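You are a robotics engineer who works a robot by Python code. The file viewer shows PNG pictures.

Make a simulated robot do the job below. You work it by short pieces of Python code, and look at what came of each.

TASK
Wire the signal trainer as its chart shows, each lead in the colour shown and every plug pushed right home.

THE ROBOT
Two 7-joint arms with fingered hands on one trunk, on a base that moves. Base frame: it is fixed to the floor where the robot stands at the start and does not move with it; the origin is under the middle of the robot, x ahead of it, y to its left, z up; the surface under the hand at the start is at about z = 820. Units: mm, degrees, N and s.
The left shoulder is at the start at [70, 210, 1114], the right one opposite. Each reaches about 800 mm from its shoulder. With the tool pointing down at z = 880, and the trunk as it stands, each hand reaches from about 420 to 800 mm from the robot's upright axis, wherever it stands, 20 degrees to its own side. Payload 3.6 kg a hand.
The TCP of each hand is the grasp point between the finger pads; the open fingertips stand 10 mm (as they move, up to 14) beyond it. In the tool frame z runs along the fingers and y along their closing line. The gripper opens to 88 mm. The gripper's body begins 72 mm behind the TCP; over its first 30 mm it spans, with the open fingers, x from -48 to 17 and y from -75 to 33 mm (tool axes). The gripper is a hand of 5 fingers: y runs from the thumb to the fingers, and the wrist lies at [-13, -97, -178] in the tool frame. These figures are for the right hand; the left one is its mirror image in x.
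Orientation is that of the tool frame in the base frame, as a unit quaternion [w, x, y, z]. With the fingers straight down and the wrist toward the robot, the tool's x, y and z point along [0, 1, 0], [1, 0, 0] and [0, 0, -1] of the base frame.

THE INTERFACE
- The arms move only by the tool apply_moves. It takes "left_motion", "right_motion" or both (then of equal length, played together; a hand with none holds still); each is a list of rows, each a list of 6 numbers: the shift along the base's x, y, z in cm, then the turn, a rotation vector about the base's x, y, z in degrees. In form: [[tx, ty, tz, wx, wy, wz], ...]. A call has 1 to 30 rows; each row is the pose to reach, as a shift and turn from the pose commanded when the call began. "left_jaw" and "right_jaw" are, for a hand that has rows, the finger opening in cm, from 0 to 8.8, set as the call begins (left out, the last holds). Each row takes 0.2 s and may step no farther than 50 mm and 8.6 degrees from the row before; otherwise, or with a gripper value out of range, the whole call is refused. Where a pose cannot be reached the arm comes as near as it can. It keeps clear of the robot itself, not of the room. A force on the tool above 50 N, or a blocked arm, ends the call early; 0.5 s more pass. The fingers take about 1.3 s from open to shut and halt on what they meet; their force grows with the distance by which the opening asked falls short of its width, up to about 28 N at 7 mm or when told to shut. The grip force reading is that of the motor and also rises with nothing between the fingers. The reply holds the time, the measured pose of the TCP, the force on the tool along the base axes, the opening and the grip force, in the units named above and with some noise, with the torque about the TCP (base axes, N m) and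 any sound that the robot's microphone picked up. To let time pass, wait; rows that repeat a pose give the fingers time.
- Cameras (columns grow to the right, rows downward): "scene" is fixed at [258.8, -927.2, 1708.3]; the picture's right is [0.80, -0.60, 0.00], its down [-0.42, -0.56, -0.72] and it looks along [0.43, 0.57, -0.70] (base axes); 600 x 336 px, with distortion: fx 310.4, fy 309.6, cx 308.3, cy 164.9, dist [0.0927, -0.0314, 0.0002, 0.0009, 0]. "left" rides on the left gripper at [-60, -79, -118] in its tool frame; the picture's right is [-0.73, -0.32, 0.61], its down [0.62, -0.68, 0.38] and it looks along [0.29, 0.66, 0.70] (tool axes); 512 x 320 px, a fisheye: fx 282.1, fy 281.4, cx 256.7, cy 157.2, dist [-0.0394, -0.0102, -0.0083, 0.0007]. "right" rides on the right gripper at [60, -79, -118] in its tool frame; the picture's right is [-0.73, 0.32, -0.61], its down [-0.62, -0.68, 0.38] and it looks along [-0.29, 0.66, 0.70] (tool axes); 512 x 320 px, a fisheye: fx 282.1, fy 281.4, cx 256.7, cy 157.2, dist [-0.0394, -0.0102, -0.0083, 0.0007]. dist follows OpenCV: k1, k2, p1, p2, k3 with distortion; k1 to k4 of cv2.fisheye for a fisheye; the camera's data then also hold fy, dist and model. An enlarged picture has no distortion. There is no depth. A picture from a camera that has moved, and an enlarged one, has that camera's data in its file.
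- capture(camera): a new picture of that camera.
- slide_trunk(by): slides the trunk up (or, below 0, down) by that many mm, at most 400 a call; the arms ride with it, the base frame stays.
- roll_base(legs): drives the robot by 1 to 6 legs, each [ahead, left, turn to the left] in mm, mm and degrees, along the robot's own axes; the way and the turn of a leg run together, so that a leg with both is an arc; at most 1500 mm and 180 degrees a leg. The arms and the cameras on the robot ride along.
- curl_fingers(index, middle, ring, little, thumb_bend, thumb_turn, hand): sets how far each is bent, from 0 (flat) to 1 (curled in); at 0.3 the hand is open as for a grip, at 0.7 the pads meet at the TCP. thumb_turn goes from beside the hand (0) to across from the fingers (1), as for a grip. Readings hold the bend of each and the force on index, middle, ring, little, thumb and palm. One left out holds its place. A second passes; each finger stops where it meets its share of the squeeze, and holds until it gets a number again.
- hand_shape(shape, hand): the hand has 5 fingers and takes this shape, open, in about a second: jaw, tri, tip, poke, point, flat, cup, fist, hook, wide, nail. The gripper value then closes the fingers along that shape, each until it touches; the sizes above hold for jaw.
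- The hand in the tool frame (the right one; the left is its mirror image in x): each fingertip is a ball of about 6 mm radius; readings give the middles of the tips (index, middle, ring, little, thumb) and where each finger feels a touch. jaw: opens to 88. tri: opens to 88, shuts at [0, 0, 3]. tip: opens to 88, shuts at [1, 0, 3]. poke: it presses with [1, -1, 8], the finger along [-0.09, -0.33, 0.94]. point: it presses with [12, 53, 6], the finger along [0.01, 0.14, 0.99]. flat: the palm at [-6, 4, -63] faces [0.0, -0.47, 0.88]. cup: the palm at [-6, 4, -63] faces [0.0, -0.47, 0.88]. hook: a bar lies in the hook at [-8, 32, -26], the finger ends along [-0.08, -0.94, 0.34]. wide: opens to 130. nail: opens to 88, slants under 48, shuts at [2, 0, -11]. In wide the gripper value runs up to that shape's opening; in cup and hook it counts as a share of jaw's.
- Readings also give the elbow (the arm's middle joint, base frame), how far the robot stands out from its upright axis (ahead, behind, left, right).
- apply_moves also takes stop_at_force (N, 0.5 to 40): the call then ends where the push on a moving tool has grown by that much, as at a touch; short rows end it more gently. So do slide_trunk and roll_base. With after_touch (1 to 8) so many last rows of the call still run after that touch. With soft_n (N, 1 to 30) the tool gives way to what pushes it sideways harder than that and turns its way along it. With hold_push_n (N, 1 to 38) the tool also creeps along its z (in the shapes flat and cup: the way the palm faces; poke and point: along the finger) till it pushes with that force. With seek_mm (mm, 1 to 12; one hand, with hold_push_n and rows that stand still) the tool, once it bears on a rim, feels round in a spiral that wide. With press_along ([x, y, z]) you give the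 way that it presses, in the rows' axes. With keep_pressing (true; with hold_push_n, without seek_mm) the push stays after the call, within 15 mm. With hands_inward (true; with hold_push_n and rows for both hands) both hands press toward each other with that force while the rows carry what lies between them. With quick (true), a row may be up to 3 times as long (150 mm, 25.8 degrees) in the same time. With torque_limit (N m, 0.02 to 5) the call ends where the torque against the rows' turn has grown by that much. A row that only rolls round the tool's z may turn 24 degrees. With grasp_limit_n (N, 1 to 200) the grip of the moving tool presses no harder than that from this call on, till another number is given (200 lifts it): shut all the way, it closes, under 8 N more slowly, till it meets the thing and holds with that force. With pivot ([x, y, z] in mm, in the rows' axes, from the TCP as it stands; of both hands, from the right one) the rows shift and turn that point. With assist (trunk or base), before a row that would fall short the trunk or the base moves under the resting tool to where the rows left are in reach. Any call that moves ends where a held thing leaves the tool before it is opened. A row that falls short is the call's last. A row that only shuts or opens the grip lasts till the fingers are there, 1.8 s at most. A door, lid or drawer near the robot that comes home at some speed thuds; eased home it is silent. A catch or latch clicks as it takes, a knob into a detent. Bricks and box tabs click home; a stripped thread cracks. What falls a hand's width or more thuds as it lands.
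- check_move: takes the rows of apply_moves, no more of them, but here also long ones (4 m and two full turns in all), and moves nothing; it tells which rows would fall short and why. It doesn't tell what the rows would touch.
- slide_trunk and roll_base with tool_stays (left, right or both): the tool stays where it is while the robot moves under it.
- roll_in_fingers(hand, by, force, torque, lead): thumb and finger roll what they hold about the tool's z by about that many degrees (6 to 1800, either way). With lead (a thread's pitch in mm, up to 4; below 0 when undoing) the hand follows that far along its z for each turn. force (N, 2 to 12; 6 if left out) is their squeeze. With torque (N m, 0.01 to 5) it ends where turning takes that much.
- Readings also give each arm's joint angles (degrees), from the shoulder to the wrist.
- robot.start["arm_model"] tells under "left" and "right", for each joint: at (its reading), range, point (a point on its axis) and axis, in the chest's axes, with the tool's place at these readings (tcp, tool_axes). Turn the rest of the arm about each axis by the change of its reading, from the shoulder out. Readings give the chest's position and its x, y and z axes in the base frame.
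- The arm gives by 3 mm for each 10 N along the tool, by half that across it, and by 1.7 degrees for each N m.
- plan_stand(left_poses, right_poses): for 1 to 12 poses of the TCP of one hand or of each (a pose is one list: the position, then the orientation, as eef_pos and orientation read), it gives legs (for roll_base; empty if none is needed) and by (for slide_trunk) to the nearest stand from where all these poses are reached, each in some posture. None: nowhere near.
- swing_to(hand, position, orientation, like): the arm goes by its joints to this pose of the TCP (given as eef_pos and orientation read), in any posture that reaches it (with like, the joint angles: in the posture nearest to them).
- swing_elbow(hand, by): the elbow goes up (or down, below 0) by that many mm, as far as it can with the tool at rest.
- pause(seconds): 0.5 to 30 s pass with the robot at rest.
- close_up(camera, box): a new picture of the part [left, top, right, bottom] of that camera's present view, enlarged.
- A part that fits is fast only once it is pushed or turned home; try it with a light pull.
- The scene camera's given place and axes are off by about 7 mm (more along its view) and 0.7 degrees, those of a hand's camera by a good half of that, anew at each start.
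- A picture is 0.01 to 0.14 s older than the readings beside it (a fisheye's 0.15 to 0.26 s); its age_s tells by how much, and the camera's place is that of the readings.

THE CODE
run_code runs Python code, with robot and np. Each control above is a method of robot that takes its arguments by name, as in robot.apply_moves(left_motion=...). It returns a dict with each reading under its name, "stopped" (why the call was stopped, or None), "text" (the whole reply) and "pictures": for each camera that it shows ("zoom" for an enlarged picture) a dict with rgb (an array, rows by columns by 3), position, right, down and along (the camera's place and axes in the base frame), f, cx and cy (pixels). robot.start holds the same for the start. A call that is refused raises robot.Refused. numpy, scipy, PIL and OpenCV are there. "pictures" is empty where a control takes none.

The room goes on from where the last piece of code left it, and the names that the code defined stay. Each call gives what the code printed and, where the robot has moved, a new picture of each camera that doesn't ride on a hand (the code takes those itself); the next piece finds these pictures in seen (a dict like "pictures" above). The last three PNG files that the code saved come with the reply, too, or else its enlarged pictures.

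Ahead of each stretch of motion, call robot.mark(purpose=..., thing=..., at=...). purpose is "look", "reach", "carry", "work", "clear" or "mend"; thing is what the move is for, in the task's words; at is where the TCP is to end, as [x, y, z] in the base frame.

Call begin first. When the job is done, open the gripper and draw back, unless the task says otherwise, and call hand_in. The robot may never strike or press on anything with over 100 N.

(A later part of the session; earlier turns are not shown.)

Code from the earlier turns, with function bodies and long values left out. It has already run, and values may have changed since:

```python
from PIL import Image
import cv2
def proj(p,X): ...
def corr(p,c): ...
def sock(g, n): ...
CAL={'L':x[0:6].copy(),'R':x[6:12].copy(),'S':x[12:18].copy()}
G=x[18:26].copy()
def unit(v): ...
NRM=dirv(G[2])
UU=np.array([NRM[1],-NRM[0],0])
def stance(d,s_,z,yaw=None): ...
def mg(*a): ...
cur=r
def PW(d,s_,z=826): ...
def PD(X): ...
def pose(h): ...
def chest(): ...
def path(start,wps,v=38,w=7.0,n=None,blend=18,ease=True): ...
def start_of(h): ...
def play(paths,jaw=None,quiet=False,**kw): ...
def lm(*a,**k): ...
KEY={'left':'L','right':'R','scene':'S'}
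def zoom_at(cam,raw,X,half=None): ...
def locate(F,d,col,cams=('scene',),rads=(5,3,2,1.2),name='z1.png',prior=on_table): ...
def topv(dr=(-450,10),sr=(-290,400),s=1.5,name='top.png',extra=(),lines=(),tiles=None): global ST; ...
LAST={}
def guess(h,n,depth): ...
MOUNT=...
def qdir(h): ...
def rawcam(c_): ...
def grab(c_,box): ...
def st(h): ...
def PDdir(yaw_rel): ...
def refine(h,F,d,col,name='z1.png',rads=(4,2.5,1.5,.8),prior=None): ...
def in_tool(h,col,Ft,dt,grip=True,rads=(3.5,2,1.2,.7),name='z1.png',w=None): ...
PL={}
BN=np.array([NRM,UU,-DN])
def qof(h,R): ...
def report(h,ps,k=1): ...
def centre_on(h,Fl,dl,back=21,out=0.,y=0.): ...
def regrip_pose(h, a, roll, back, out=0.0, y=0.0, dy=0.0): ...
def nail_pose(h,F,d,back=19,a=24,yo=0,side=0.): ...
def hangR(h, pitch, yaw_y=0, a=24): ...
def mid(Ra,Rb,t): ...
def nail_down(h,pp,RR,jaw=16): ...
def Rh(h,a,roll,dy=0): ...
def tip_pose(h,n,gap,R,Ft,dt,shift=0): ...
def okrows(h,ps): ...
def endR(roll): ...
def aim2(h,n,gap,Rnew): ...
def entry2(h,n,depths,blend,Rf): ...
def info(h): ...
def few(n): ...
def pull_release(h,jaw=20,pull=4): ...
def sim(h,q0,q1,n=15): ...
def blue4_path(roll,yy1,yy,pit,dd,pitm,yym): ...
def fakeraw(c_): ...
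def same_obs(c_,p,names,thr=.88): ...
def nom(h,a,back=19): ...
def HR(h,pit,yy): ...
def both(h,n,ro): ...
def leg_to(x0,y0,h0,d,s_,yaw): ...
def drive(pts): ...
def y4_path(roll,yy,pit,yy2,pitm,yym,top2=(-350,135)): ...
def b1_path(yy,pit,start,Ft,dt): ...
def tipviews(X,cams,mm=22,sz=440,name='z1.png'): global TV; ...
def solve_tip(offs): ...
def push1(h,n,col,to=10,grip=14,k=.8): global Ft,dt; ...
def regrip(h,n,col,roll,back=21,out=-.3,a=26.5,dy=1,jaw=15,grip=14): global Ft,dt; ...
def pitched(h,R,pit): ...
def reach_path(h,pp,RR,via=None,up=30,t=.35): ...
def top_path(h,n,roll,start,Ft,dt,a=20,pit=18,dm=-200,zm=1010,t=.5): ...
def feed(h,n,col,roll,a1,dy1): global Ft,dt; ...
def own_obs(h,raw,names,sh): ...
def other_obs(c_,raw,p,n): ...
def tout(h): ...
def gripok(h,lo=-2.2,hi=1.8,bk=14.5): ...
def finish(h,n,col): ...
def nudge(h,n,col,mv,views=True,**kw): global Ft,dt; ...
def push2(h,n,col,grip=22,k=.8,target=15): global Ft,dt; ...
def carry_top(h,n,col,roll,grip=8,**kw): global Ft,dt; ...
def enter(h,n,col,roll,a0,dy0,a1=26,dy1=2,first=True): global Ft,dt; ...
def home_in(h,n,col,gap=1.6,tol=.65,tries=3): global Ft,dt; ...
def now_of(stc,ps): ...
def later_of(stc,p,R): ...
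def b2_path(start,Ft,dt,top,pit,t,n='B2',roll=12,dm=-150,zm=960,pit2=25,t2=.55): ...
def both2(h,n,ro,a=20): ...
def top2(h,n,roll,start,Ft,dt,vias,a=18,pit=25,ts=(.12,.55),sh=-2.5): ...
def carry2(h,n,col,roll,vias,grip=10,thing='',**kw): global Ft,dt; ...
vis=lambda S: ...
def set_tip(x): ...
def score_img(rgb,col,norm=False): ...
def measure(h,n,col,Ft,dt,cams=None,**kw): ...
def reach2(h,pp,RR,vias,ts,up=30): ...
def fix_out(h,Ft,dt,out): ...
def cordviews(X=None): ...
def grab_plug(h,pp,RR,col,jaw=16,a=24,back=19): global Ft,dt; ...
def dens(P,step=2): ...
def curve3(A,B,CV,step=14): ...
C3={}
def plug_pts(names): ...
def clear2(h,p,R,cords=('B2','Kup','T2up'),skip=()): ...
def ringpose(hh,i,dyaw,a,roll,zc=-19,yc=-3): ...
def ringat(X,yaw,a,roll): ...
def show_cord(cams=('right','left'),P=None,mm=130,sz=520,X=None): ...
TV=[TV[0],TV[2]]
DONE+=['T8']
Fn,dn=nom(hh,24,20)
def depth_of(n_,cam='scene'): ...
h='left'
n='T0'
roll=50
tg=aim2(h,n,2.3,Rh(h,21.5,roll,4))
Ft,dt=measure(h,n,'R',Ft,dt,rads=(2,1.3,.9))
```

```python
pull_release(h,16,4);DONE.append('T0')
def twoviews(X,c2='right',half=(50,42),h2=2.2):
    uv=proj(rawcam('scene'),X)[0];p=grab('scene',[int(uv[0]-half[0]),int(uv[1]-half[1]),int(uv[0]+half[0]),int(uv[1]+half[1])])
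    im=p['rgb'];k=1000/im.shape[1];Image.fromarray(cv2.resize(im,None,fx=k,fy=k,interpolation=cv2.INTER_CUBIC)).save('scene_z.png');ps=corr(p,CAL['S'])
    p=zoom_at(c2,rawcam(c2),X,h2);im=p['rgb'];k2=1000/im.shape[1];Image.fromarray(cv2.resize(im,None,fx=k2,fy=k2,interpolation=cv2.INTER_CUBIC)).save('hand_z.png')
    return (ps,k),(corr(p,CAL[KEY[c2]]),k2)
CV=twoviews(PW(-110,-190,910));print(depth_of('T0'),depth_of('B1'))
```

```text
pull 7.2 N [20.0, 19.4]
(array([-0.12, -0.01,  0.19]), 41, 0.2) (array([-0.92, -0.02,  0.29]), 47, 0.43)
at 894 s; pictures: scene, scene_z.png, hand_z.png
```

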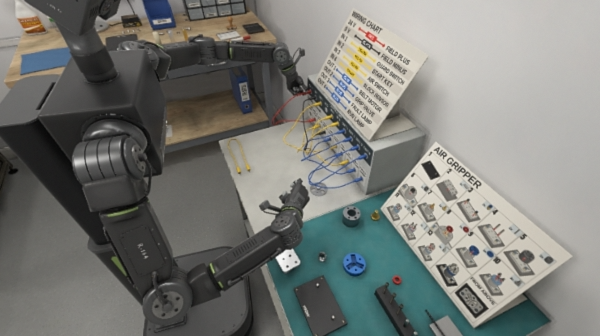

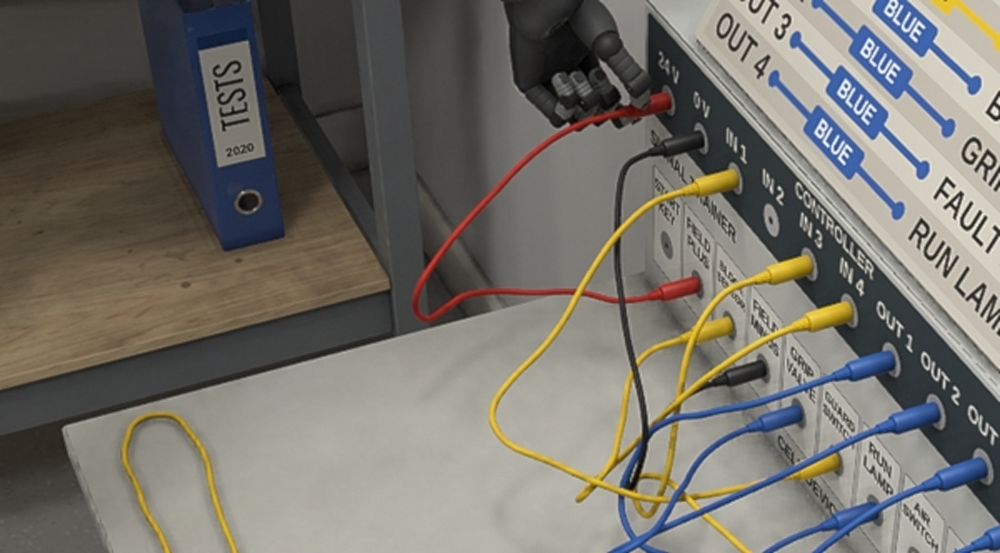

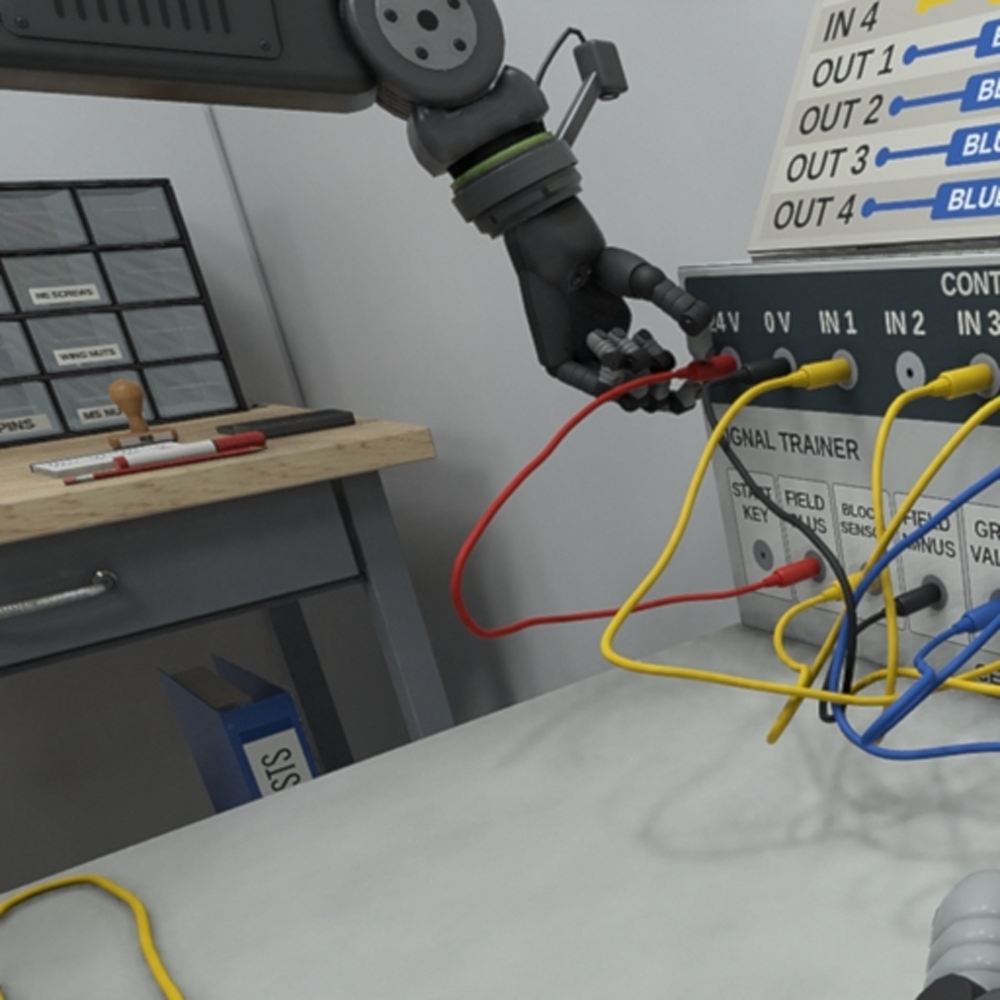

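```python
C3['R']=curve3([(615,113),(575,124),(530,155),(485,200),(445,248),(420,285),(415,305),(428,321),(445,310),(468,294),(520,292),(575,294),(620,300),(650,296)],
 [(672,375),(630,385),(585,412),(540,458),(495,508),(465,555),(455,590),(465,620),(490,635),(530,623),(600,615),(670,600),(740,592),(765,583)],CV)
print(C3['R'][::2].round().astype(int).tolist())
C3['T2up']=curve3([(690,190),(655,200),(622,228),(590,270),(560,325),(520,372),(494,410),(500,435),(540,457),(600,485),(660,500)],[(790,381),(750,393),(720,430),(695,490),(665,555),(630,605),(607,645),(620,663),(700,678),(800,692),(880,700)],CV)
print(C3['T2up'][::2].round().astype(int).tolist())
for ro in (30,45,55,62,70): print(ro,[clear2(h,*p,cords=('R','Kup')) for p in both(h,'B0',ro)],[lm(h,*p) for p in both(h,'B0',ro)])
tipviews(sock(G,'B1')-NRM*3,('left','right','scene'),mm=30,sz=400)
```

```text
[[-37, -227, 988], [-56, -226, 988], [-75, -224, 985], [-93, -219, 981], [-110, -215, 974], [-126, -210, 967], [-142, -205, 958], [-157, -196, 952], [-173, -189, 944], [-186, -184, 934], [-192, -194, 909], [-187, -190, 892], [-164, -210, 883], [-142, -224, 877], [-123, -222, 873], [-105, -215, 872], [-89, -205, 873], [-72, -195, 873], [-57, -184, 873], [-39, -178, 874]]
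[[-29, -128, 987], [-49, -126, 988], [-67, -120, 986], [-82, -118, 978], [-95, -114, 967], [-107, -111, 956], [-121, -100, 949], [-136, -88, 943], [-149, -86, 931], [-164, -79, 925], [-179, -69, 920], [-189, -65, 908], [-190, -43, 907], [-179, -30, 902], [-168, -18, 898], [-157, -7, 893], [-144, 4, 889], [-129, 9, 882]]
30 [[36, 2, 5, -19, 22], [36, 25, 18, -23, 37]] [28, 24]
45 [[30, 2, 14, -3, 48], [29, 25, 18, 0, 58]] [39, 36]
55 [[26, 2, 18, 12, 63], [26, 28, 19, 16, 72]] [39, 37]
62 [[23, 2, 19, 23, 73], [24, 31, 20, 18, 82]] [38, 35]
70 [[20, 2, 21, 32, 85], [21, 31, 22, 20, 93]] [27, 30]
at 894 s; pictures: z1.png
```

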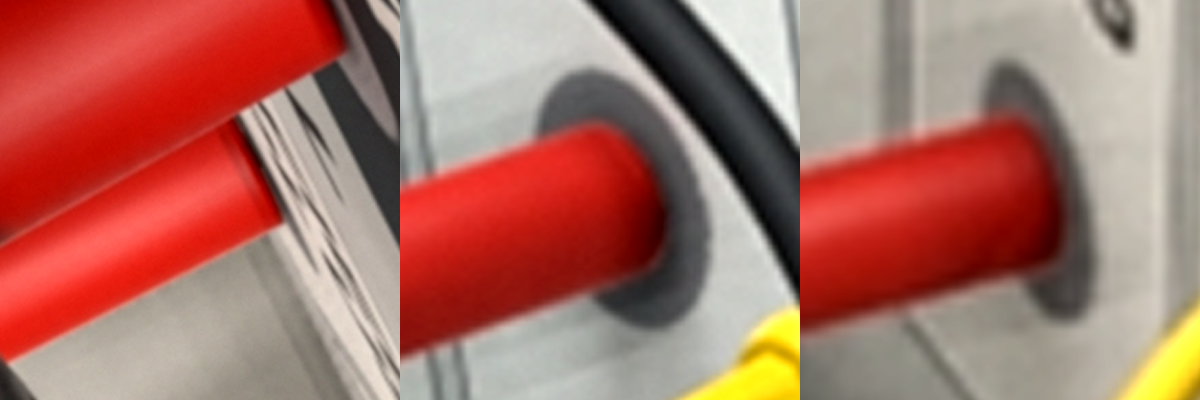

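```python
F,d=PL['Y1a'];pp,RR=nail_pose(h,F,d,19.5,24,-3);cs=('R','Kup','T2up')
def b0_path(start,Ft,dt,roll=60,pit=25,ts=(.1,.5,.9)):
    pre=tip_pose(h,'B0',9,Rh(h,25,roll,1),Ft,dt,BN.T@[-2,1.5,0]);p0,R0=start
    W=[(PW(-380,-75,915),pitched(h,mid(R0,pre[1],ts[0]),pit*.7)),(PW(-300,-200,965),pitched(h,mid(R0,pre[1],ts[1]),pit)),(PW(-175,-295,935),pitched(h,mid(R0,pre[1],ts[2]),pit*.4)),(pre[0]-NRM*28-UU*36+[0,0,18],pre[1]),pre]
    return path(start,W,v=40,w=8,blend=22),pre
found=None
for vias,ts in (([(-140,-285,1025),(-300,-200,985)],(.2,.7)),([(-140,-285,1025),(-300,-200,985)],(.1,.5)),([(-140,-285,1025),(-290,-220,985)],(.4,.9))):
    ps=reach2(h,pp,RR,vias,ts);t_=okrows(h,ps);print(len(ps),t_,np.min([clear2(h,*p,cords=cs,skip=('T0',)) for p in ps[3:]],0))
    if t_!='ok': continue
    for kw in (dict(),dict(ts=(.25,.7,1.)),dict(pit=10)):
        a_,pre=b0_path((pp+[0,0,21],RR),Fn,dn,**kw);t2=okrows(h,(ps[2::3]+[(pp,RR)]+a_+[(pre[0]+NRM*29,pre[1])])[-30:]);print('  ',kw,len(a_),t2,np.min([clear2(h,*p,cords=cs) for p in a_],0))
        if t2=='ok' and found is None: found=ps
if found:
    robot.mark(purpose='reach',thing='last yellow lead',at=[float(v) for v in pp])
    r=play({h:found+[found[-1]]},jaw={h:16})
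    F,d,i_=refine(h,F,d,'Y');print(PD(F))
```

```text
19 ok [ 29 109 121  63 116 147]
   {} 20 row 12 (row 12: joint 7 at its end (1 is at the shoulder); short by 17.0 mm and 5.0 degrees [ 24  30  20  19  79 119]
   {'ts': (0.25, 0.7, 1.0)} 22 row 13 (row 13: joint 7 at its end (1 is at the shoulder); short by 14.0 mm and 6.0 degrees [ 24  30  20  19  79 119]
   {'pit': 10} 19 ok [ 24  30  20  19  79 119]
19 ok [ 29 110 119  62 114 148]
   {} 20 row 12 (row 12: joint 7 at its end (1 is at the shoulder); short by 18.0 mm and 6.0 degrees [ 24  30  20  19  79 119]
   {'ts': (0.25, 0.7, 1.0)} 22 row 13 (row 13: joint 7 at its end (1 is at the shoulder); short by 5.0 mm and 2.0 degrees [ 24  30  20  19  79 119]
   {'pit': 10} 19 ok [ 24  30  20  19  79 119]
21 ok [ 29  75  90  41  88 127]
   {} 20 row 13 (row 13: joint 7 at its end (1 is at the shoulder); short by 20.0 mm and 7.0 degrees [ 24  30  20  19  79 119]
   {'ts': (0.25, 0.7, 1.0)} 22 row 13 (row 13: joint 7 at its end (1 is at the shoulder); short by 15.0 mm and 6.0 degrees [ 24  30  20  19  79 119]
   {'pit': 10} 19 ok [ 24  30  20  19  79 119]
t 897.9 stopped=None
 left pos [533.4, -61.3, 843.1] F [-0.3, 0.7, -0.9] M [0.02, -0.01, 0.01] w 16.9 grip 0.1 q [34.5, 69.7, -105.0, 131.4, -28.0, -49.4, 127.7]
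 >left joints allow a turn about the tool's z of: [40.0, -40.0]
moved by [ 2.01 -2.66 -0.87] yaw -102.8 -> -102.9 pitch -0.1 {'n': [30], 'inl': 30, 'med': 0.31}
[-390.89  -36.17  825.22]
at 898 s; pictures: scene, z1.png
```

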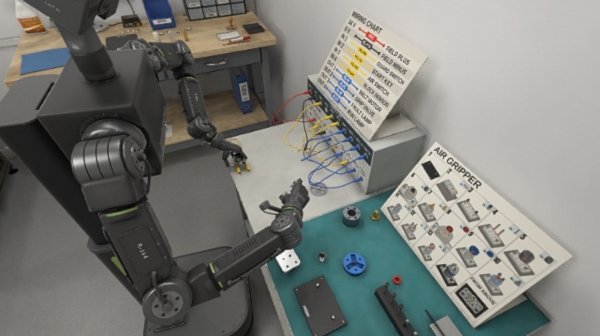

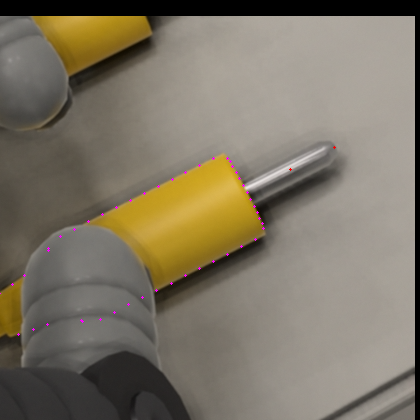

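```python
pp,RR=nail_pose(h,F,d,20,24,-3)
ok=grab_plug(h,pp,RR,'Y');print(ok)
if ok:
    for kw in (dict(pit=10),dict(pit=5),dict(pit=10,ts=(.2,.65,.95))):
        a_,pre=b0_path(start_of(h),Ft,dt,**kw);print(kw,len(a_),okrows(h,(a_+[(pre[0]+NRM*29,pre[1])])[-30:]),np.min([clear2(h,*p,cords=cs) for p in a_],0))
```

```text
tips [7.6, 30.6, 30.9, 32.8, 8.0] [None, None, None, None, [1.4, -9.5, -4.7]] True [0.3, 1.1, 0.2]
t 903.5 F(n,q,y) [0.1 3.5 0.1] ff [5.6, 6.6] grip 4.5 [[-2.9, 8.0, -9.6], [-1.8, -11.6, -11.8]] [[-3.2, 4.6, -10.2], [-1.1, -6.7, -10.7]] [] 
tips [6.7, 8.3]
t 904.8 F(n,q,y) [-0.6 -0.7 -0.6] ff [2.9, 2.9] grip 2.6 [[-2.9, 8.0, -9.6], [-3.4, -11.5, -11.5]] [[-3.5, 4.2, -9.7], [-2.0, -6.9, -12.2]] [] 
hand cam: tilt 24.4 back 18.6 out 0.0 y 1.2 dy 1.2 {'n': [34], 'inl': 34, 'med': 0.14}
True
{'pit': 10} 19 ok [ 26  29  19  19  77 117]
{'pit': 5} 19 ok [ 26  29  19  19  77 117]
{'pit': 10, 'ts': (0.2, 0.65, 0.95)} 20 ok [ 26  29  19  19  77 117]
at 905 s; pictures: scene, z1.png
```

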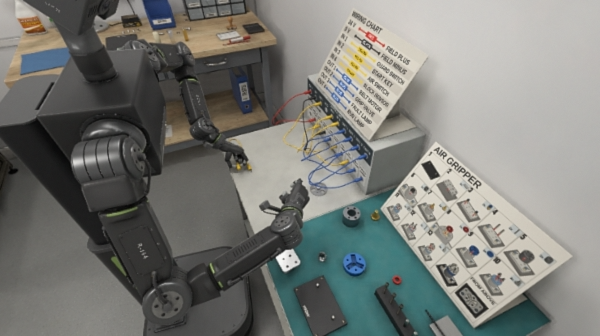

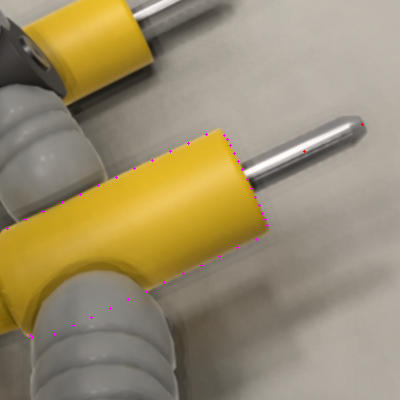

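```python
n='B0';roll=60
a_,pre=b0_path(start_of(h),Ft,dt,pit=10)
robot.mark(purpose='carry',thing='yellow lead plug to START KEY',at=[float(v) for v in pre[0]])
r=play({h:a_+[a_[-1]]},jaw={h:0},grasp_limit_n=11);st(h)
LAST['shift']=BN.T@[-2,1.5,0];LAST['h']=h
Ft,dt=in_tool(h,'Y',Ft,dt,name='z2.png',rads=(5,3.5,2.5,1.5,.8))
Ft,dt=measure(h,n,'Y',Ft,dt,verbose=True,rads=(4,3,2,1.3,.9));info(h)
```

```text
t 909.3 stopped=None
 left pos [917.1, 29.0, 868.1] F [-0.2, 0.4, -0.4] M [-0.01, 0.02, 0.02] w 5.8 grip 4.7 q [39.4, 47.0, -43.8, 53.2, 82.3, -53.2, 105.2]
 >left_touch: [[-2.6, 4.5, -10.7], -, -, -, [-2.7, -8.3, -10.1]]
 >left joints allow a turn about the tool's z of: [50.0, -20.0]
t 909.3 F(n,q,y) [-0.3 -0.1  0.5] ff [5.3, 5.2] grip 4.7 [[-3.6, 7.1, -9.5], [-3.8, -11.9, -11.6]] [[-2.6, 4.5, -10.7], [-2.7, -8.3, -10.1]] [] 
hand cam: tilt 20.2 back 19.5 out -0.2 y 1.4 dy 3.2 {'n': [33], 'inl': 33, 'med': 0.23}
left B0 0.95(0.0,-0.0) B1 0.80(-0.1,0.1)
scene B0 0.96(-0.0,-0.0) B0 0.96(-0.1,0.2)
right B0 0.97(-1.0,0.6) B0 0.98(-0.9,0.7)
B0 tip(n,right,up) [-6.7 -2.1  1. ] sd 0.2 dir -4.8 1.3 | tilt 19.8 back 19.7 out -0.8 y 1.1 dy 2.4 | shift [-2.3  1.   1.5] [29, 38, 38] [2, 2, 2] med 0.28
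hand tilt/dy [24.7  1.1] cam 34 q [39.4, 47.0, -43.8, 53.2, 82.3, -53.2, 105.2]
at 909 s; pictures: scene, z2.png, z1.png
```

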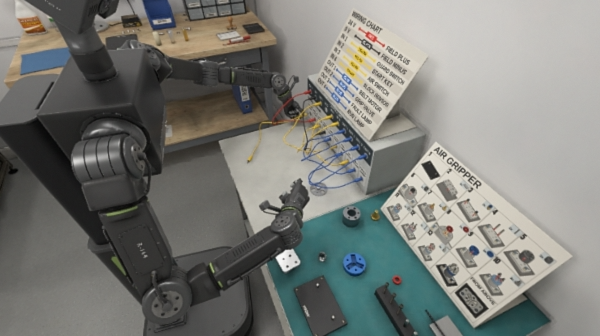

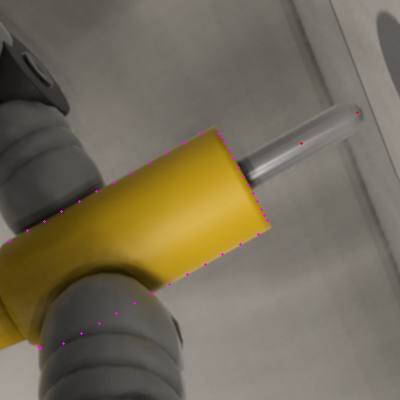

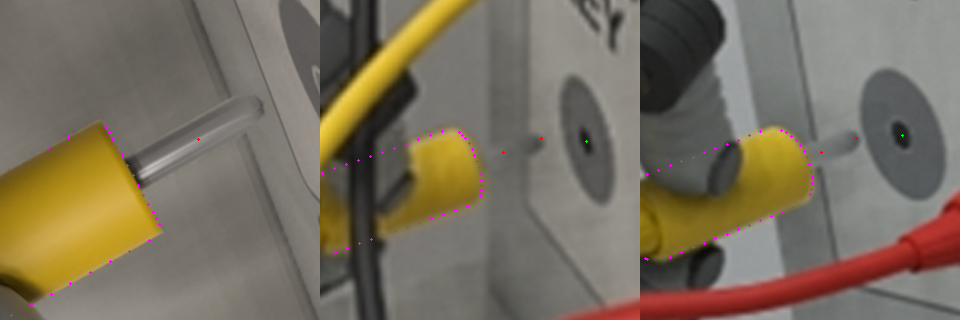

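```python
robot.mark(purpose='work',thing='push the yellow plug into START KEY',at=[float(v) for v in tip_pose(h,n,-13.5,Rh(h,24,roll,2),Ft,dt)[0]])
print(clear2(h,*tip_pose(h,n,-16,Rh(h,24,roll,2),Ft,dt),cords=cs),PD(pose(h)[0]+pose(h)[1]@MOUNT[h][0]))
enter(h,n,'Y',roll,22,2,24,2);gripok(h)
```

```text
[25, 6, 15, 17, 68, 112] [ -31.23 -289.41 1003.14]
B0 tip(n,right,up) [-3.4 -0.8 -0.5] sd 0.2 dir -1.2 0.7 | tilt 20.5 back 19.3 out -0.8 y 1.3 dy 2.3 | shift [-1.3  1.3  1.1] [29, 38, 39] [2, 2, 2] med 0.26
B0 tip(n,right,up) [-2.8  0.5  1.1] sd 0.2 dir -0.0 3.6 | tilt 20.0 back 19.1 out -0.7 y 1.5 dy -0.8 | shift [-3.5  1.1  1.2] [24, 38, 39] [2, 2, 2] med 0.24
B0 tip(n,right,up) [-2.1  1.1  0.9] sd 0.2 dir 0.0 3.9 | tilt 19.9 back 18.9 out -0.7 y 1.4 dy -1.1 | shift [-2.3  1.4  1.4] [24, 39, 39] [2, 2, 2] med 0.27
hand tilt/dy [21.9  2.4] cam 24 q [42.0, 44.4, -43.2, 46.9, 84.3, -55.7, 97.7]
not lined up
out by touch 0.2, blended -0.1
at 912 s; pictures: scene, z1.png
```

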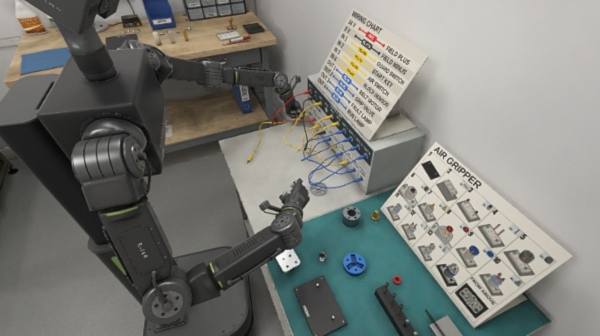

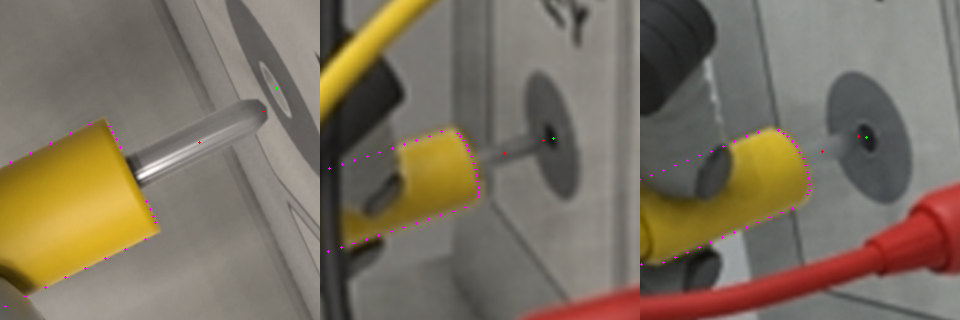

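```python
r=play({h:entry2(h,n,[-1.8,-.9,.2,1.4,2.6,3.6,4.4],[0,0,0,0,.35,.75,1.0],Rh(h,24,roll,2))},stop_at_force=2.5,quiet=True);st(h)
Ft,dt=guess(h,n,3.2);Ft,dt=measure(h,n,'Y',Ft,dt);gripok(h)
```

```text
t 914.7 F(n,q,y) [-3.   1.2  0.7] ff [9.3, 8.1] grip 9.3 [[-4.0, 6.4, -10.1], [-3.0, -10.2, -12.2]] [[-3.9, 3.7, -9.9], [-2.9, -7.0, -11.3]] [] stopped in row 7 (left hand): the force on the tool changed by as much as was asked; the commanded pose now lies on the row's line, as far along as the tool got
B0 tip(n,right,up) [3.7 0.2 0.3] sd 0.3 dir 2.3 2.0 | tilt 25.1 back 18.7 out -0.9 y 1.2 dy -1.1 | shift [-1.5  1.1  0.4] [28, 40, 39] [2, 2, 2] med 0.25
out by touch -0.4, blended -0.5
at 915 s; pictures: scene, z1.png
```

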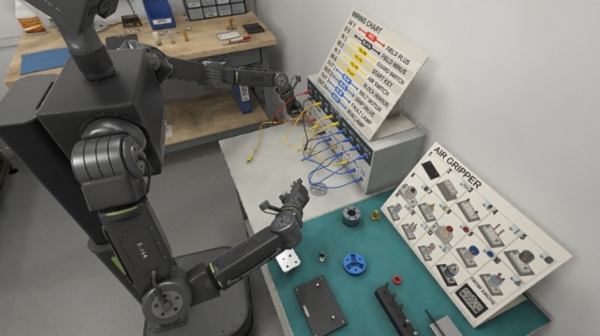

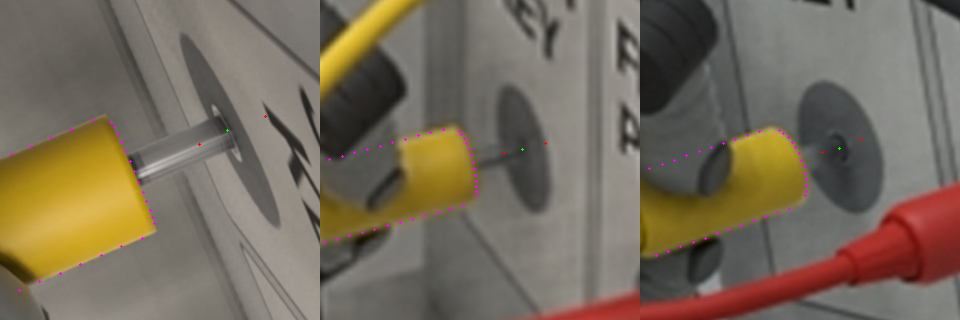

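```python
p0,R0=start_of(h);print(okrows(h,[(p0+NRM*9,R0),(p0+NRM*19,R0)]))
finish(h,n,'Y')
```

```text
ok
out by touch -0.4, blended -0.5 
t 916.2 F(n,q,y) [-6.6  0.8  2. ] ff [14.9, 12.7] grip 13.8 [[-3.7, 8.0, -10.1], [-2.2, -9.4, -11.5]] [[-4.1, 4.8, -9.9], [-1.9, -5.6, -11.5]] [] 
B0 tip(n,right,up) [7.9 0.2 0.1] sd 0.2 dir 1.4 0.2 | tilt 25.2 back 18.1 out -0.8 y 1.8 dy 0.9 | shift [-2.   0.8  1.2] [29, 38, 39] [2, 2, 2] med 0.21
out by touch -0.3, blended -0.5 
t 918.1 F(n,q,y) [-15.2   0.8  -1.4] ff [20.7, 22.0] grip 22.2 [[-3.0, 7.7, -10.0], [-1.1, -10.8, -11.9]] [[-3.0, 5.0, -10.3], [-0.9, -5.9, -12.2]] ['heard: snap'] 
B0 tip(n,right,up) [14.5  0.2  0.5] sd 0.2 dir 0.5 2.2 | tilt 23.5 back 15.7 out -0.9 y 2.3 dy -0.5 | shift [-1.3  2.   2.1] [28, 39, 39] [1, 2, 2] med 0.23
hand tilt/dy [24.1  1.7] cam 8 q [46.7, 39.7, -43.2, 37.2, 82.8, -55.4, 95.1]
at 918 s; pictures: scene, z1.png
```

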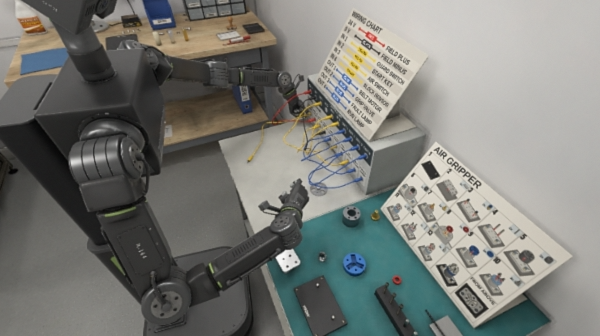

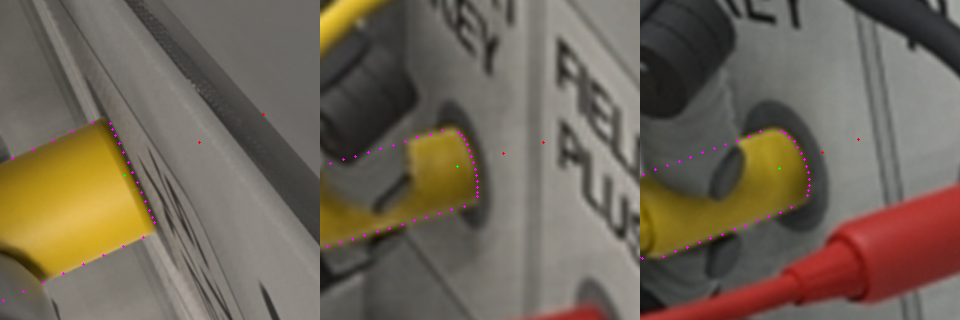

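```python
pull_release(h,16,4);DONE.append('B0')
CV=twoviews(PW(-190,-170,880),h2=2.6);topv(dr=(-430,10),sr=(-330,200),s=1.6)
```

```text
pull 5.9 N [19.5, 19.4]
at 921 s; pictures: scene, scene_z.png, hand_z.png, top.png
```

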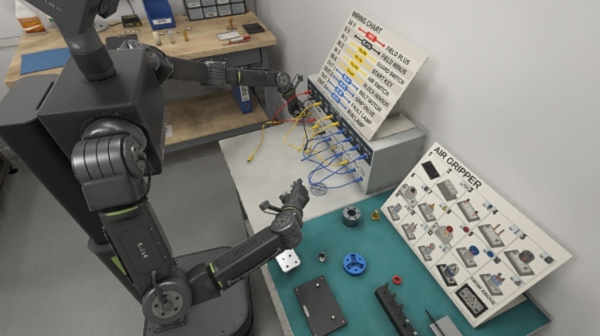

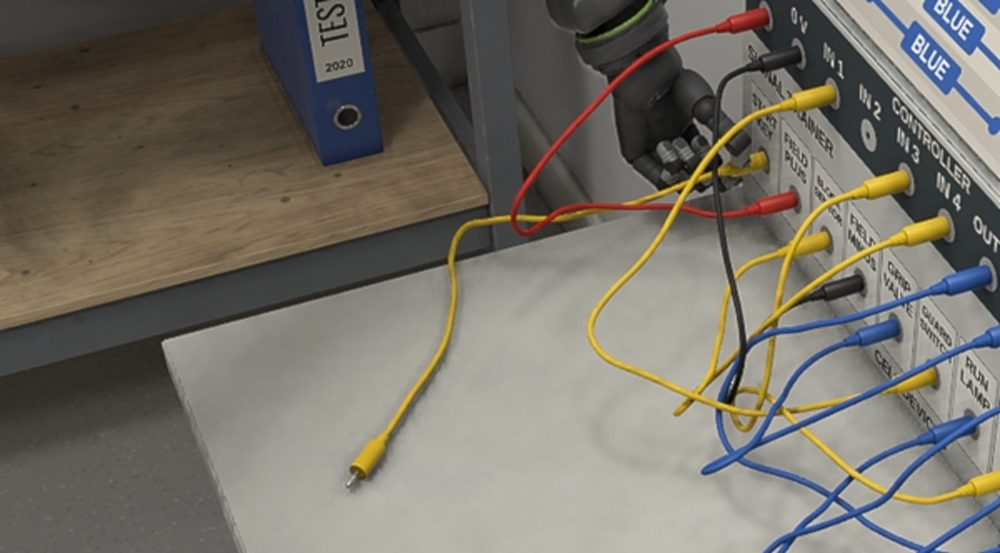

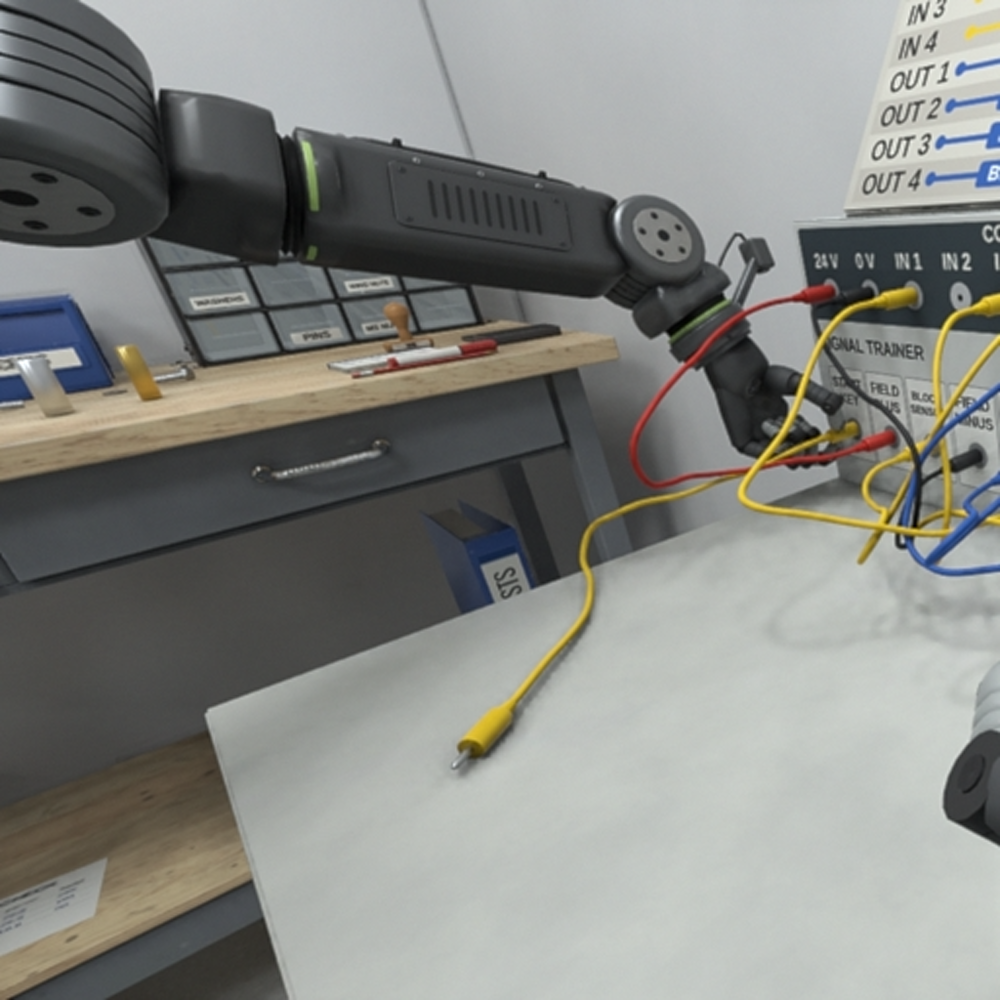

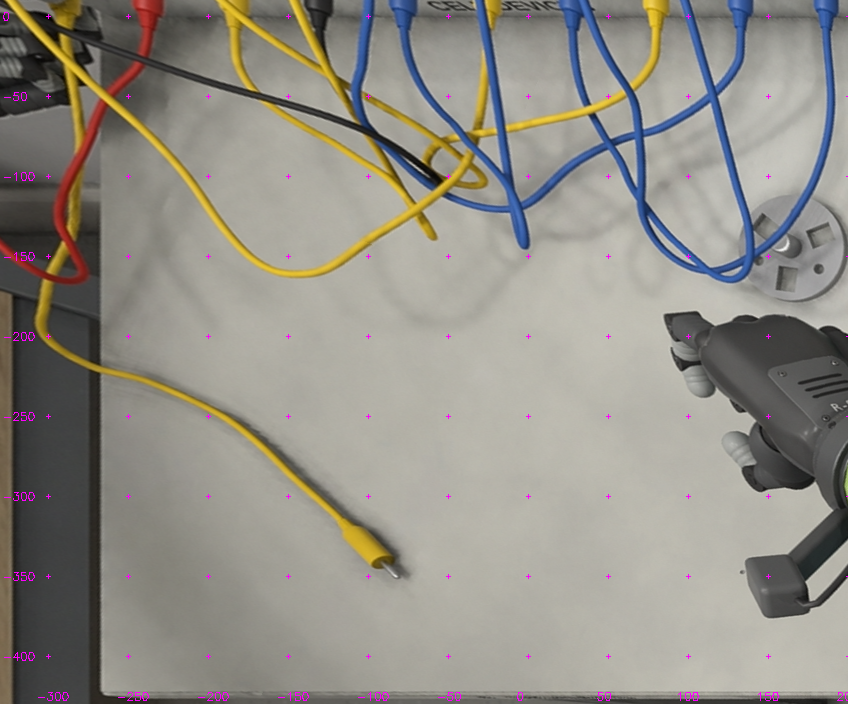

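```python
F,d=locate(PW(-341,-91),PDdir(-135),'Y',cams=('scene','right'));PL['Y1b']=(F,d);pp,RR=nail_pose(h,F,d,20,24,-3)
for s_,yw in ((290,-10),(290,-16),(320,-10),(320,-16),(350,-14),(380,-14)):
    stc=stance(-700,s_,1276,G[2]+yw)
    print(s_,yw,lm(h,pp,RR,stc),mg(h,pp,RR,stc,20),[lm(h,*p,stc) for p in both2(h,'T3',12,20)+both2(h,'T3',12,14)])
print([clear2(h,*p,cords=('Kup','T2up','B2')) for p in both2(h,'T3',12,20)])
```

```text
F [591.92 -36.24 826.21] panel [-341.85  -89.51  826.21] yaw -146.0 pitch 0.2 {'n': [42, 42], 'inl': 73, 'med': 0.6}
290 -10 24 31 [15, 6, 16, 13]
290 -16 22 33 [17, 15, 18, 16]
320 -10 16 27 [18, 15, 20, 17]
320 -16 19 26 [22, 19, 20, 16]
350 -14 12 20 [24, 20, 21, 18]
380 -14 6 12 [26, 22, 23, 20]
[[160, 4, 4, 38, 12, 73], [159, 32, 9, 29, 7, 71]]
at 921 s; pictures: z1.png
```

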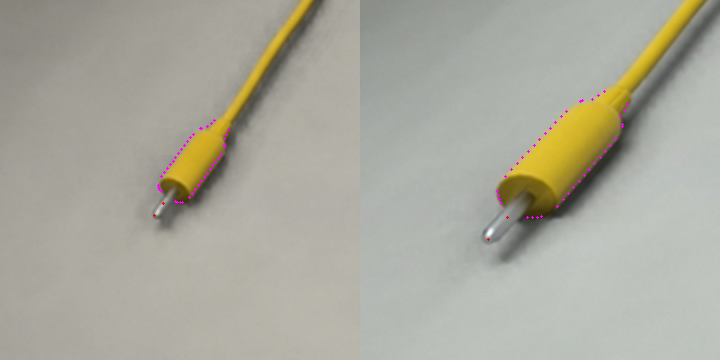

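```python
SR=(-701,322,-15);S1=stance(SR[0],SR[1],chest()[0][2],G[2]+SR[2])
rdy=now_of(S1,[(PW(-330,-110,950),RR)])[0];print(PD(rdy[0]))
p0,R0=start_of(h);q0=qof(h,R0);opts=[]
for t1,X1 in ((.15,(-130,-320,930)),(.35,(-160,-335,940))):
    psL=path((p0,R0),[(p0-q0*34-NRM*10,R0),(PW(*X1),mid(R0,rdy[1],t1)),rdy],w=8,v=42,blend=20)
    t_=okrows(h,psL);print(t1,len(psL),t_,np.min([clear2(h,*p,cords=('R',),skip=('B0',)) for p in psL],0))
    if t_!='ok': continue
    for v2,kw in (([(-310,-100,935),(-220,-85,1030)],dict(pit=25,ts=(.15,.6))),([(-310,-100,935),(-220,-85,1030)],dict(pit=10,ts=(.25,.7))),([(-300,-90,940),(-210,-70,1030)],dict(pit=35,ts=(.3,.8)))):
        a_,pre=top2(h,'T3',12,(pp+[0,0,21],RR),Fn,dn,v2,a=19,**kw)
        ch=psL[3::4]+[rdy]+now_of(S1,[(pp,RR)]+a_+[(pre[0]+NRM*29,pre[1])]);t2=okrows(h,ch[-30:]) if len(ch)<=30 else okrows(h,(ch[:7]+ch[7:-2:2]+ch[-2:]));print('  ',kw,len(ch),t2)
        if t2=='ok': opts.append(psL)
```

```text
[-367.66 -395.21  949.15]
0.15 21 ok [36 18 37 31]
   {'pit': 25, 'ts': (0.15, 0.6)} 30 ok
   {'pit': 10, 'ts': (0.25, 0.7)} 29 ok
   {'pit': 35, 'ts': (0.3, 0.8)} 32 ok
0.35 20 ok [36 17 37 31]
   {'pit': 25, 'ts': (0.15, 0.6)} 30 ok
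   {'pit': 10, 'ts': (0.25, 0.7)} 29 ok
   {'pit': 35, 'ts': (0.3, 0.8)} 32 ok
at 921 s; pictures: scene
```

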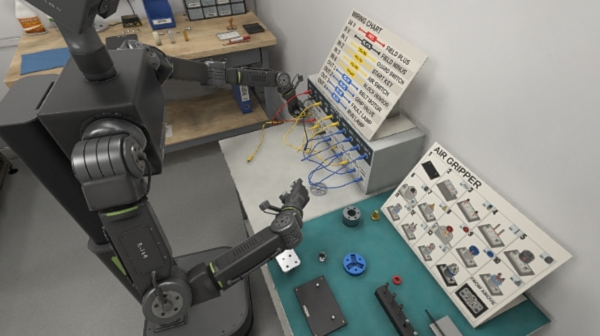

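```python
robot.mark(purpose='reach',thing='free plug of the yellow START KEY lead',at=[float(v) for v in pp])
r=play({h:opts[0]},jaw={h:16})
r=drive([SR]);print(PD(pose('left')[0]),PD(pose('right')[0]))
F,d=locate(F,d,'Y',cams=('scene',),name=None);pp,RR=nail_pose(h,F,d,20,24,-3)
ps=path(start_of(h),[(pp+[0,0,26],RR)],w=8);t_=okrows(h,ps+[(pp,RR)]);print(len(ps),t_)
if t_=='ok':
    r=play({h:ps+[ps[-1]]})
    F,d,i_=refine(h,F,d,'Y');print(PD(F))
```

```text
t 926.8 stopped=None
 left pos [624.9, 268.8, 951.1] F [0.0, -0.1, 0.1] M [0.02, 0.03, -0.01] w 16.6 grip 0.1 q [-54.2, 60.3, 45.2, 84.9, 117.8, -78.6, -60.8]
 >left joints allow a turn about the tool's z of: [20.0, -100.0]
[[  58.  -248.6   -5. ]] -> [165.4, -369.6, -25.5] [-697.55  318.57    0.  ] None [166.2, -374.8, 1280.8] t 929.1
[-325.9  -108.62  950.3 ] [-305.79  535.01  977.6 ]
F [592.49 -36.35 826.09] panel [-341.27  -89.52  826.09] yaw -145.9 pitch 0.2 {'n': [42], 'inl': 42, 'med': 0.97}
5 ok
t 931.2 stopped=None
 left pos [607.6, -25.9, 844.2] F [-0.6, -0.2, -1.1] M [0.01, 0.01, -0.03] w 16.6 grip 0.0 q [-37.1, 61.0, 16.3, 70.5, 121.4, -69.3, -74.9]
 >left joints allow a turn about the tool's z of: [20.0, -140.0]
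moved by [ 1.75 -1.1  -0.12] yaw -145.9 -> -146.2 pitch -0.4 {'n': [29], 'inl': 29, 'med': 0.14}
[-339.35  -88.77  825.97]
at 931 s; pictures: scene, z1.png
```

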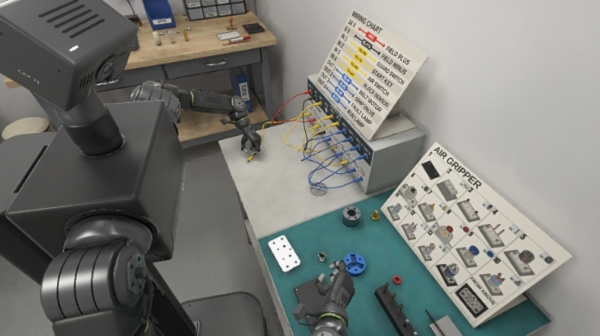

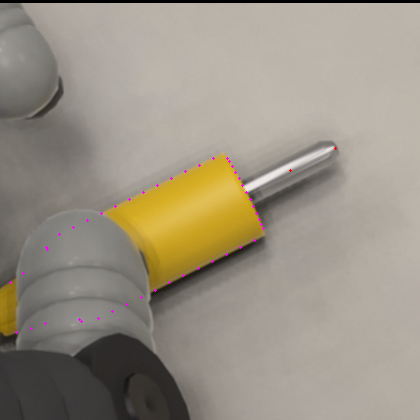

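```python
pp,RR=nail_pose(h,F,d,20,25,-3);n='T3';roll=12
ok=grab_plug(h,pp,RR,'Y',a=25,back=20);print(ok)
if ok:
    ext=[tip_pose(h,n,2,Rh(h,12,roll,1),*nom(h,12),BN.T@[-2,0,0]),tip_pose(h,n,-20,Rh(h,20,roll,2),*nom(h,20,17),BN.T@[-2,0,0])]
    for v2,kw in (([(-305,-105,935),(-215,-80,1030)],dict(pit=25,ts=(.15,.6))),([(-305,-105,935),(-215,-80,1030)],dict(pit=10,ts=(.25,.7))),([(-295,-95,940),(-205,-70,1030)],dict(pit=35,ts=(.3,.8)))):
        a_,pre=top2(h,n,roll,start_of(h),Ft,dt,v2,a=19,**kw);print(kw,len(a_),okrows(h,(a_+ext)[-30:]),np.min([clear2(h,*p,cords=cs) for p in a_],0))
```

```text
tips [8.4, 31.1, 31.8, 32.4, 9.0] [None, None, None, None, [0.9, -14.0, -5.2]] True [0.3, -0.6, 0.8]
t 935.8 F(n,q,y) [ 0.2  2.  -0.2] ff [4.7, 6.2] grip 5.4 [[-3.6, 7.8, -11.4], [-2.0, -12.0, -12.9]] [[-2.4, 4.8, -10.5], [-1.3, -8.8, -10.1]] [] 
tips [7.7, 8.4]
t 937.1 F(n,q,y) [ 0.4  0.1 -0.1] ff [2.7, 2.6] grip 2.8 [[-2.5, 8.7, -11.0], [-2.0, -12.0, -12.9]] [[-2.9, 3.9, -10.7], [-1.6, -6.8, -12.5]] [] 
hand cam: tilt 23.1 back 19.1 out 0.1 y 1.9 dy -0.3 {'n': [34], 'inl': 34, 'med': 0.19}
True
{'pit': 25, 'ts': (0.15, 0.6)} 22 ok [37 30 11 62 29 10]
{'pit': 10, 'ts': (0.25, 0.7)} 21 ok [34 30 11 72 29 10]
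{'pit': 35, 'ts': (0.3, 0.8)} 24 ok [31 30 11 67 30 10]
at 937 s; pictures: scene, z1.png
```

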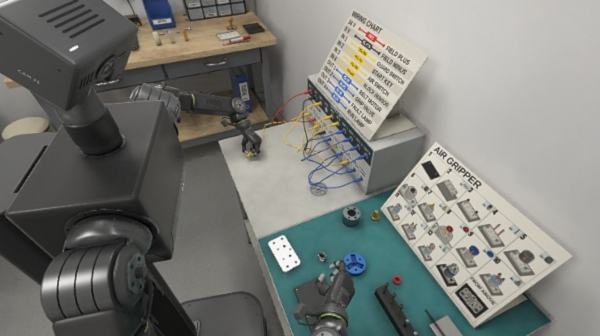

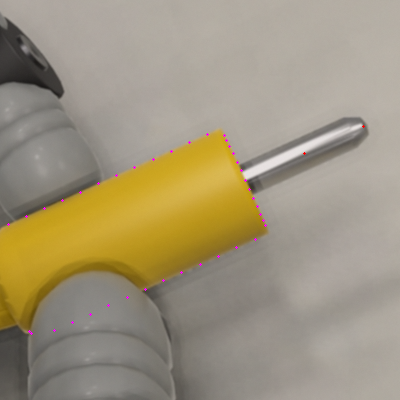

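```python
carry2(h,n,'Y',roll,[(-300,-105,935),(-210,-85,1025)],grip=12,thing='yellow lead plug to IN2',a=19,pit=22,ts=(.2,.68))
tipviews(sock(G,n)-NRM*5,('scene','right','left'),mm=34,sz=400,name='z2.png');print([np.round(J,1) for J in TV])
```

```text
22 ok 30
t 942.3 stopped=None
 left pos [887.4, -110.0, 981.9] F [0.3, -0.6, -0.1] M [-0.02, 0.0, 0.01] w 5.4 grip 5.4 q [-64.3, 125.2, 21.1, 77.0, 81.7, -49.3, 140.5]
 >left_touch: [[-2.4, 4.4, -10.3], -, -, -, [-1.9, -6.6, -9.2]]
 >left joints allow a turn about the tool's z of: [80.0, -20.0]
t 942.3 F(n,q,y) [ 0.4  0.2 -0.5] ff [4.9, 4.5] grip 5.4 [[-2.9, 8.1, -9.0], [-1.7, -11.6, -10.7]] [[-2.4, 4.4, -10.3], [-1.9, -6.6, -9.2]] [] 
hand cam: tilt 23.5 back 19.4 out 1.1 y 1.1 dy 2.3 {'n': [33], 'inl': 15, 'med': 2.56}
left T3 0.89(-0.0,-0.1)
scene T3 0.94(0.2,-0.1) T3 0.95(0.0,-0.0)
right   
T3 tip(n,right,up) [-7.7  2.5  3.7] sd 0.7 dir 2.8 5.1 | tilt 14.5 back 18.9 out 1.5 y 1.5 dy -3.7 | shift [-1.   1.   0.2] [23, 24, 31] [1, 2, 0] med 0.31
hand tilt/dy [18.9  0.1] cam 20 q [-64.3, 125.2, 21.1, 77.0, 81.7, -49.3, 140.5]
[array([[10.5,  5.3,  0.5],
       [-2.8,  6.2, -9.8]]), array([[ 10.8,   6.6,  -2.9],
       [ -1.7,   0.2, -12.1]]), array([[10.5,  5.6, -1.2],
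       [-5.4,  9.7, -4.1]])]
at 942 s; pictures: scene, z1.png, z2.png
```

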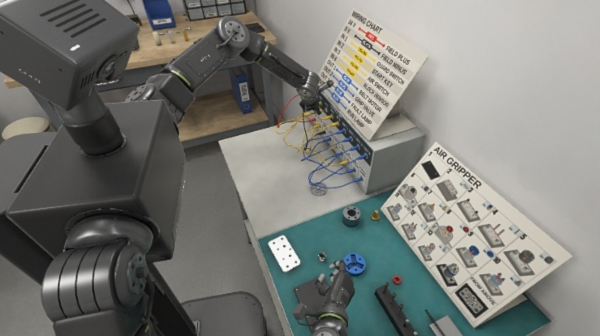

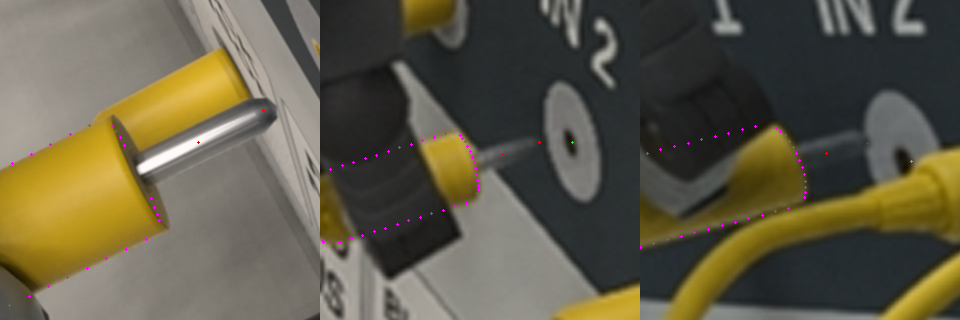

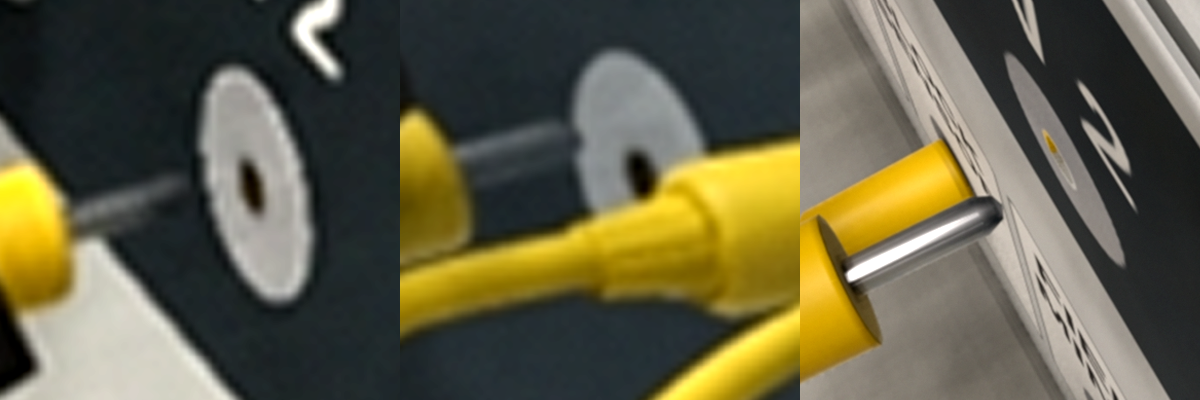

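```python
x=solve_tip([(-62,-5),(-62,-42),(-59,47)]);set_tip((x*2+LAST['err'])/3);print(PD(np.array(cur['left_elbow'])))
robot.mark(purpose='work',thing='push the yellow plug into IN2',at=[float(v) for v in tip_pose(h,n,-13.5,Rh(h,20,roll,1),Ft,dt)[0]])
tg=aim2(h,n,2.6,Rh(h,16,roll,-1));t_=okrows(h,[tg,(tg[0]+NRM*7,Rh(h,20,roll,2)),(tg[0]+NRM*24,Rh(h,20,roll,2))]);print(t_);assert t_=='ok'
r=play({h:path(start_of(h),[tg],v=5,w=3,n=4)+[tg]},quiet=True);st(h)
Ft,dt=measure(h,n,'Y',Ft,dt,name='z2.png');tipviews(sock(G,n)-NRM*3,('scene','right','left'),mm=26,sz=400);print([np.round(J,1) for J in TV])
```

```text
tip-hole (n,right,up) [-6.8  2.9  4.3] res [ 8. -1. -5.  2. -2.  1.]
[-339.42  -56.21 1339.2 ]
ok
t 943.6 F(n,q,y) [0. 1. 0.] ff [4.8, 4.3] grip 5.4 [[-2.9, 8.1, -9.0], [-3.1, -11.9, -11.5]] [[-1.9, 4.6, -10.3], [-1.7, -7.1, -9.4]] [] 
T3 tip(n,right,up) [-2.  -1.7 -3.2] sd 0.8 dir -0.5 -1.3 | tilt 17.3 back 19.0 out 2.3 y 1.8 dy -0.1 | shift [-1.2  0.9  0.6] [24, 23, 32] [0, 2, 0] med 0.53
[array([[ 13.7,   6.9,   0.7],
       [ -3.6,   8.1, -12.9]]), array([[ 14.1,   8.6,  -3.8],
       [ -2.3,   0.3, -15.8]]), array([[13.7,  7.1, -2.6],
       [-7.3, 12.9, -4.7]])]
at 944 s; pictures: scene, z2.png, z1.png
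```

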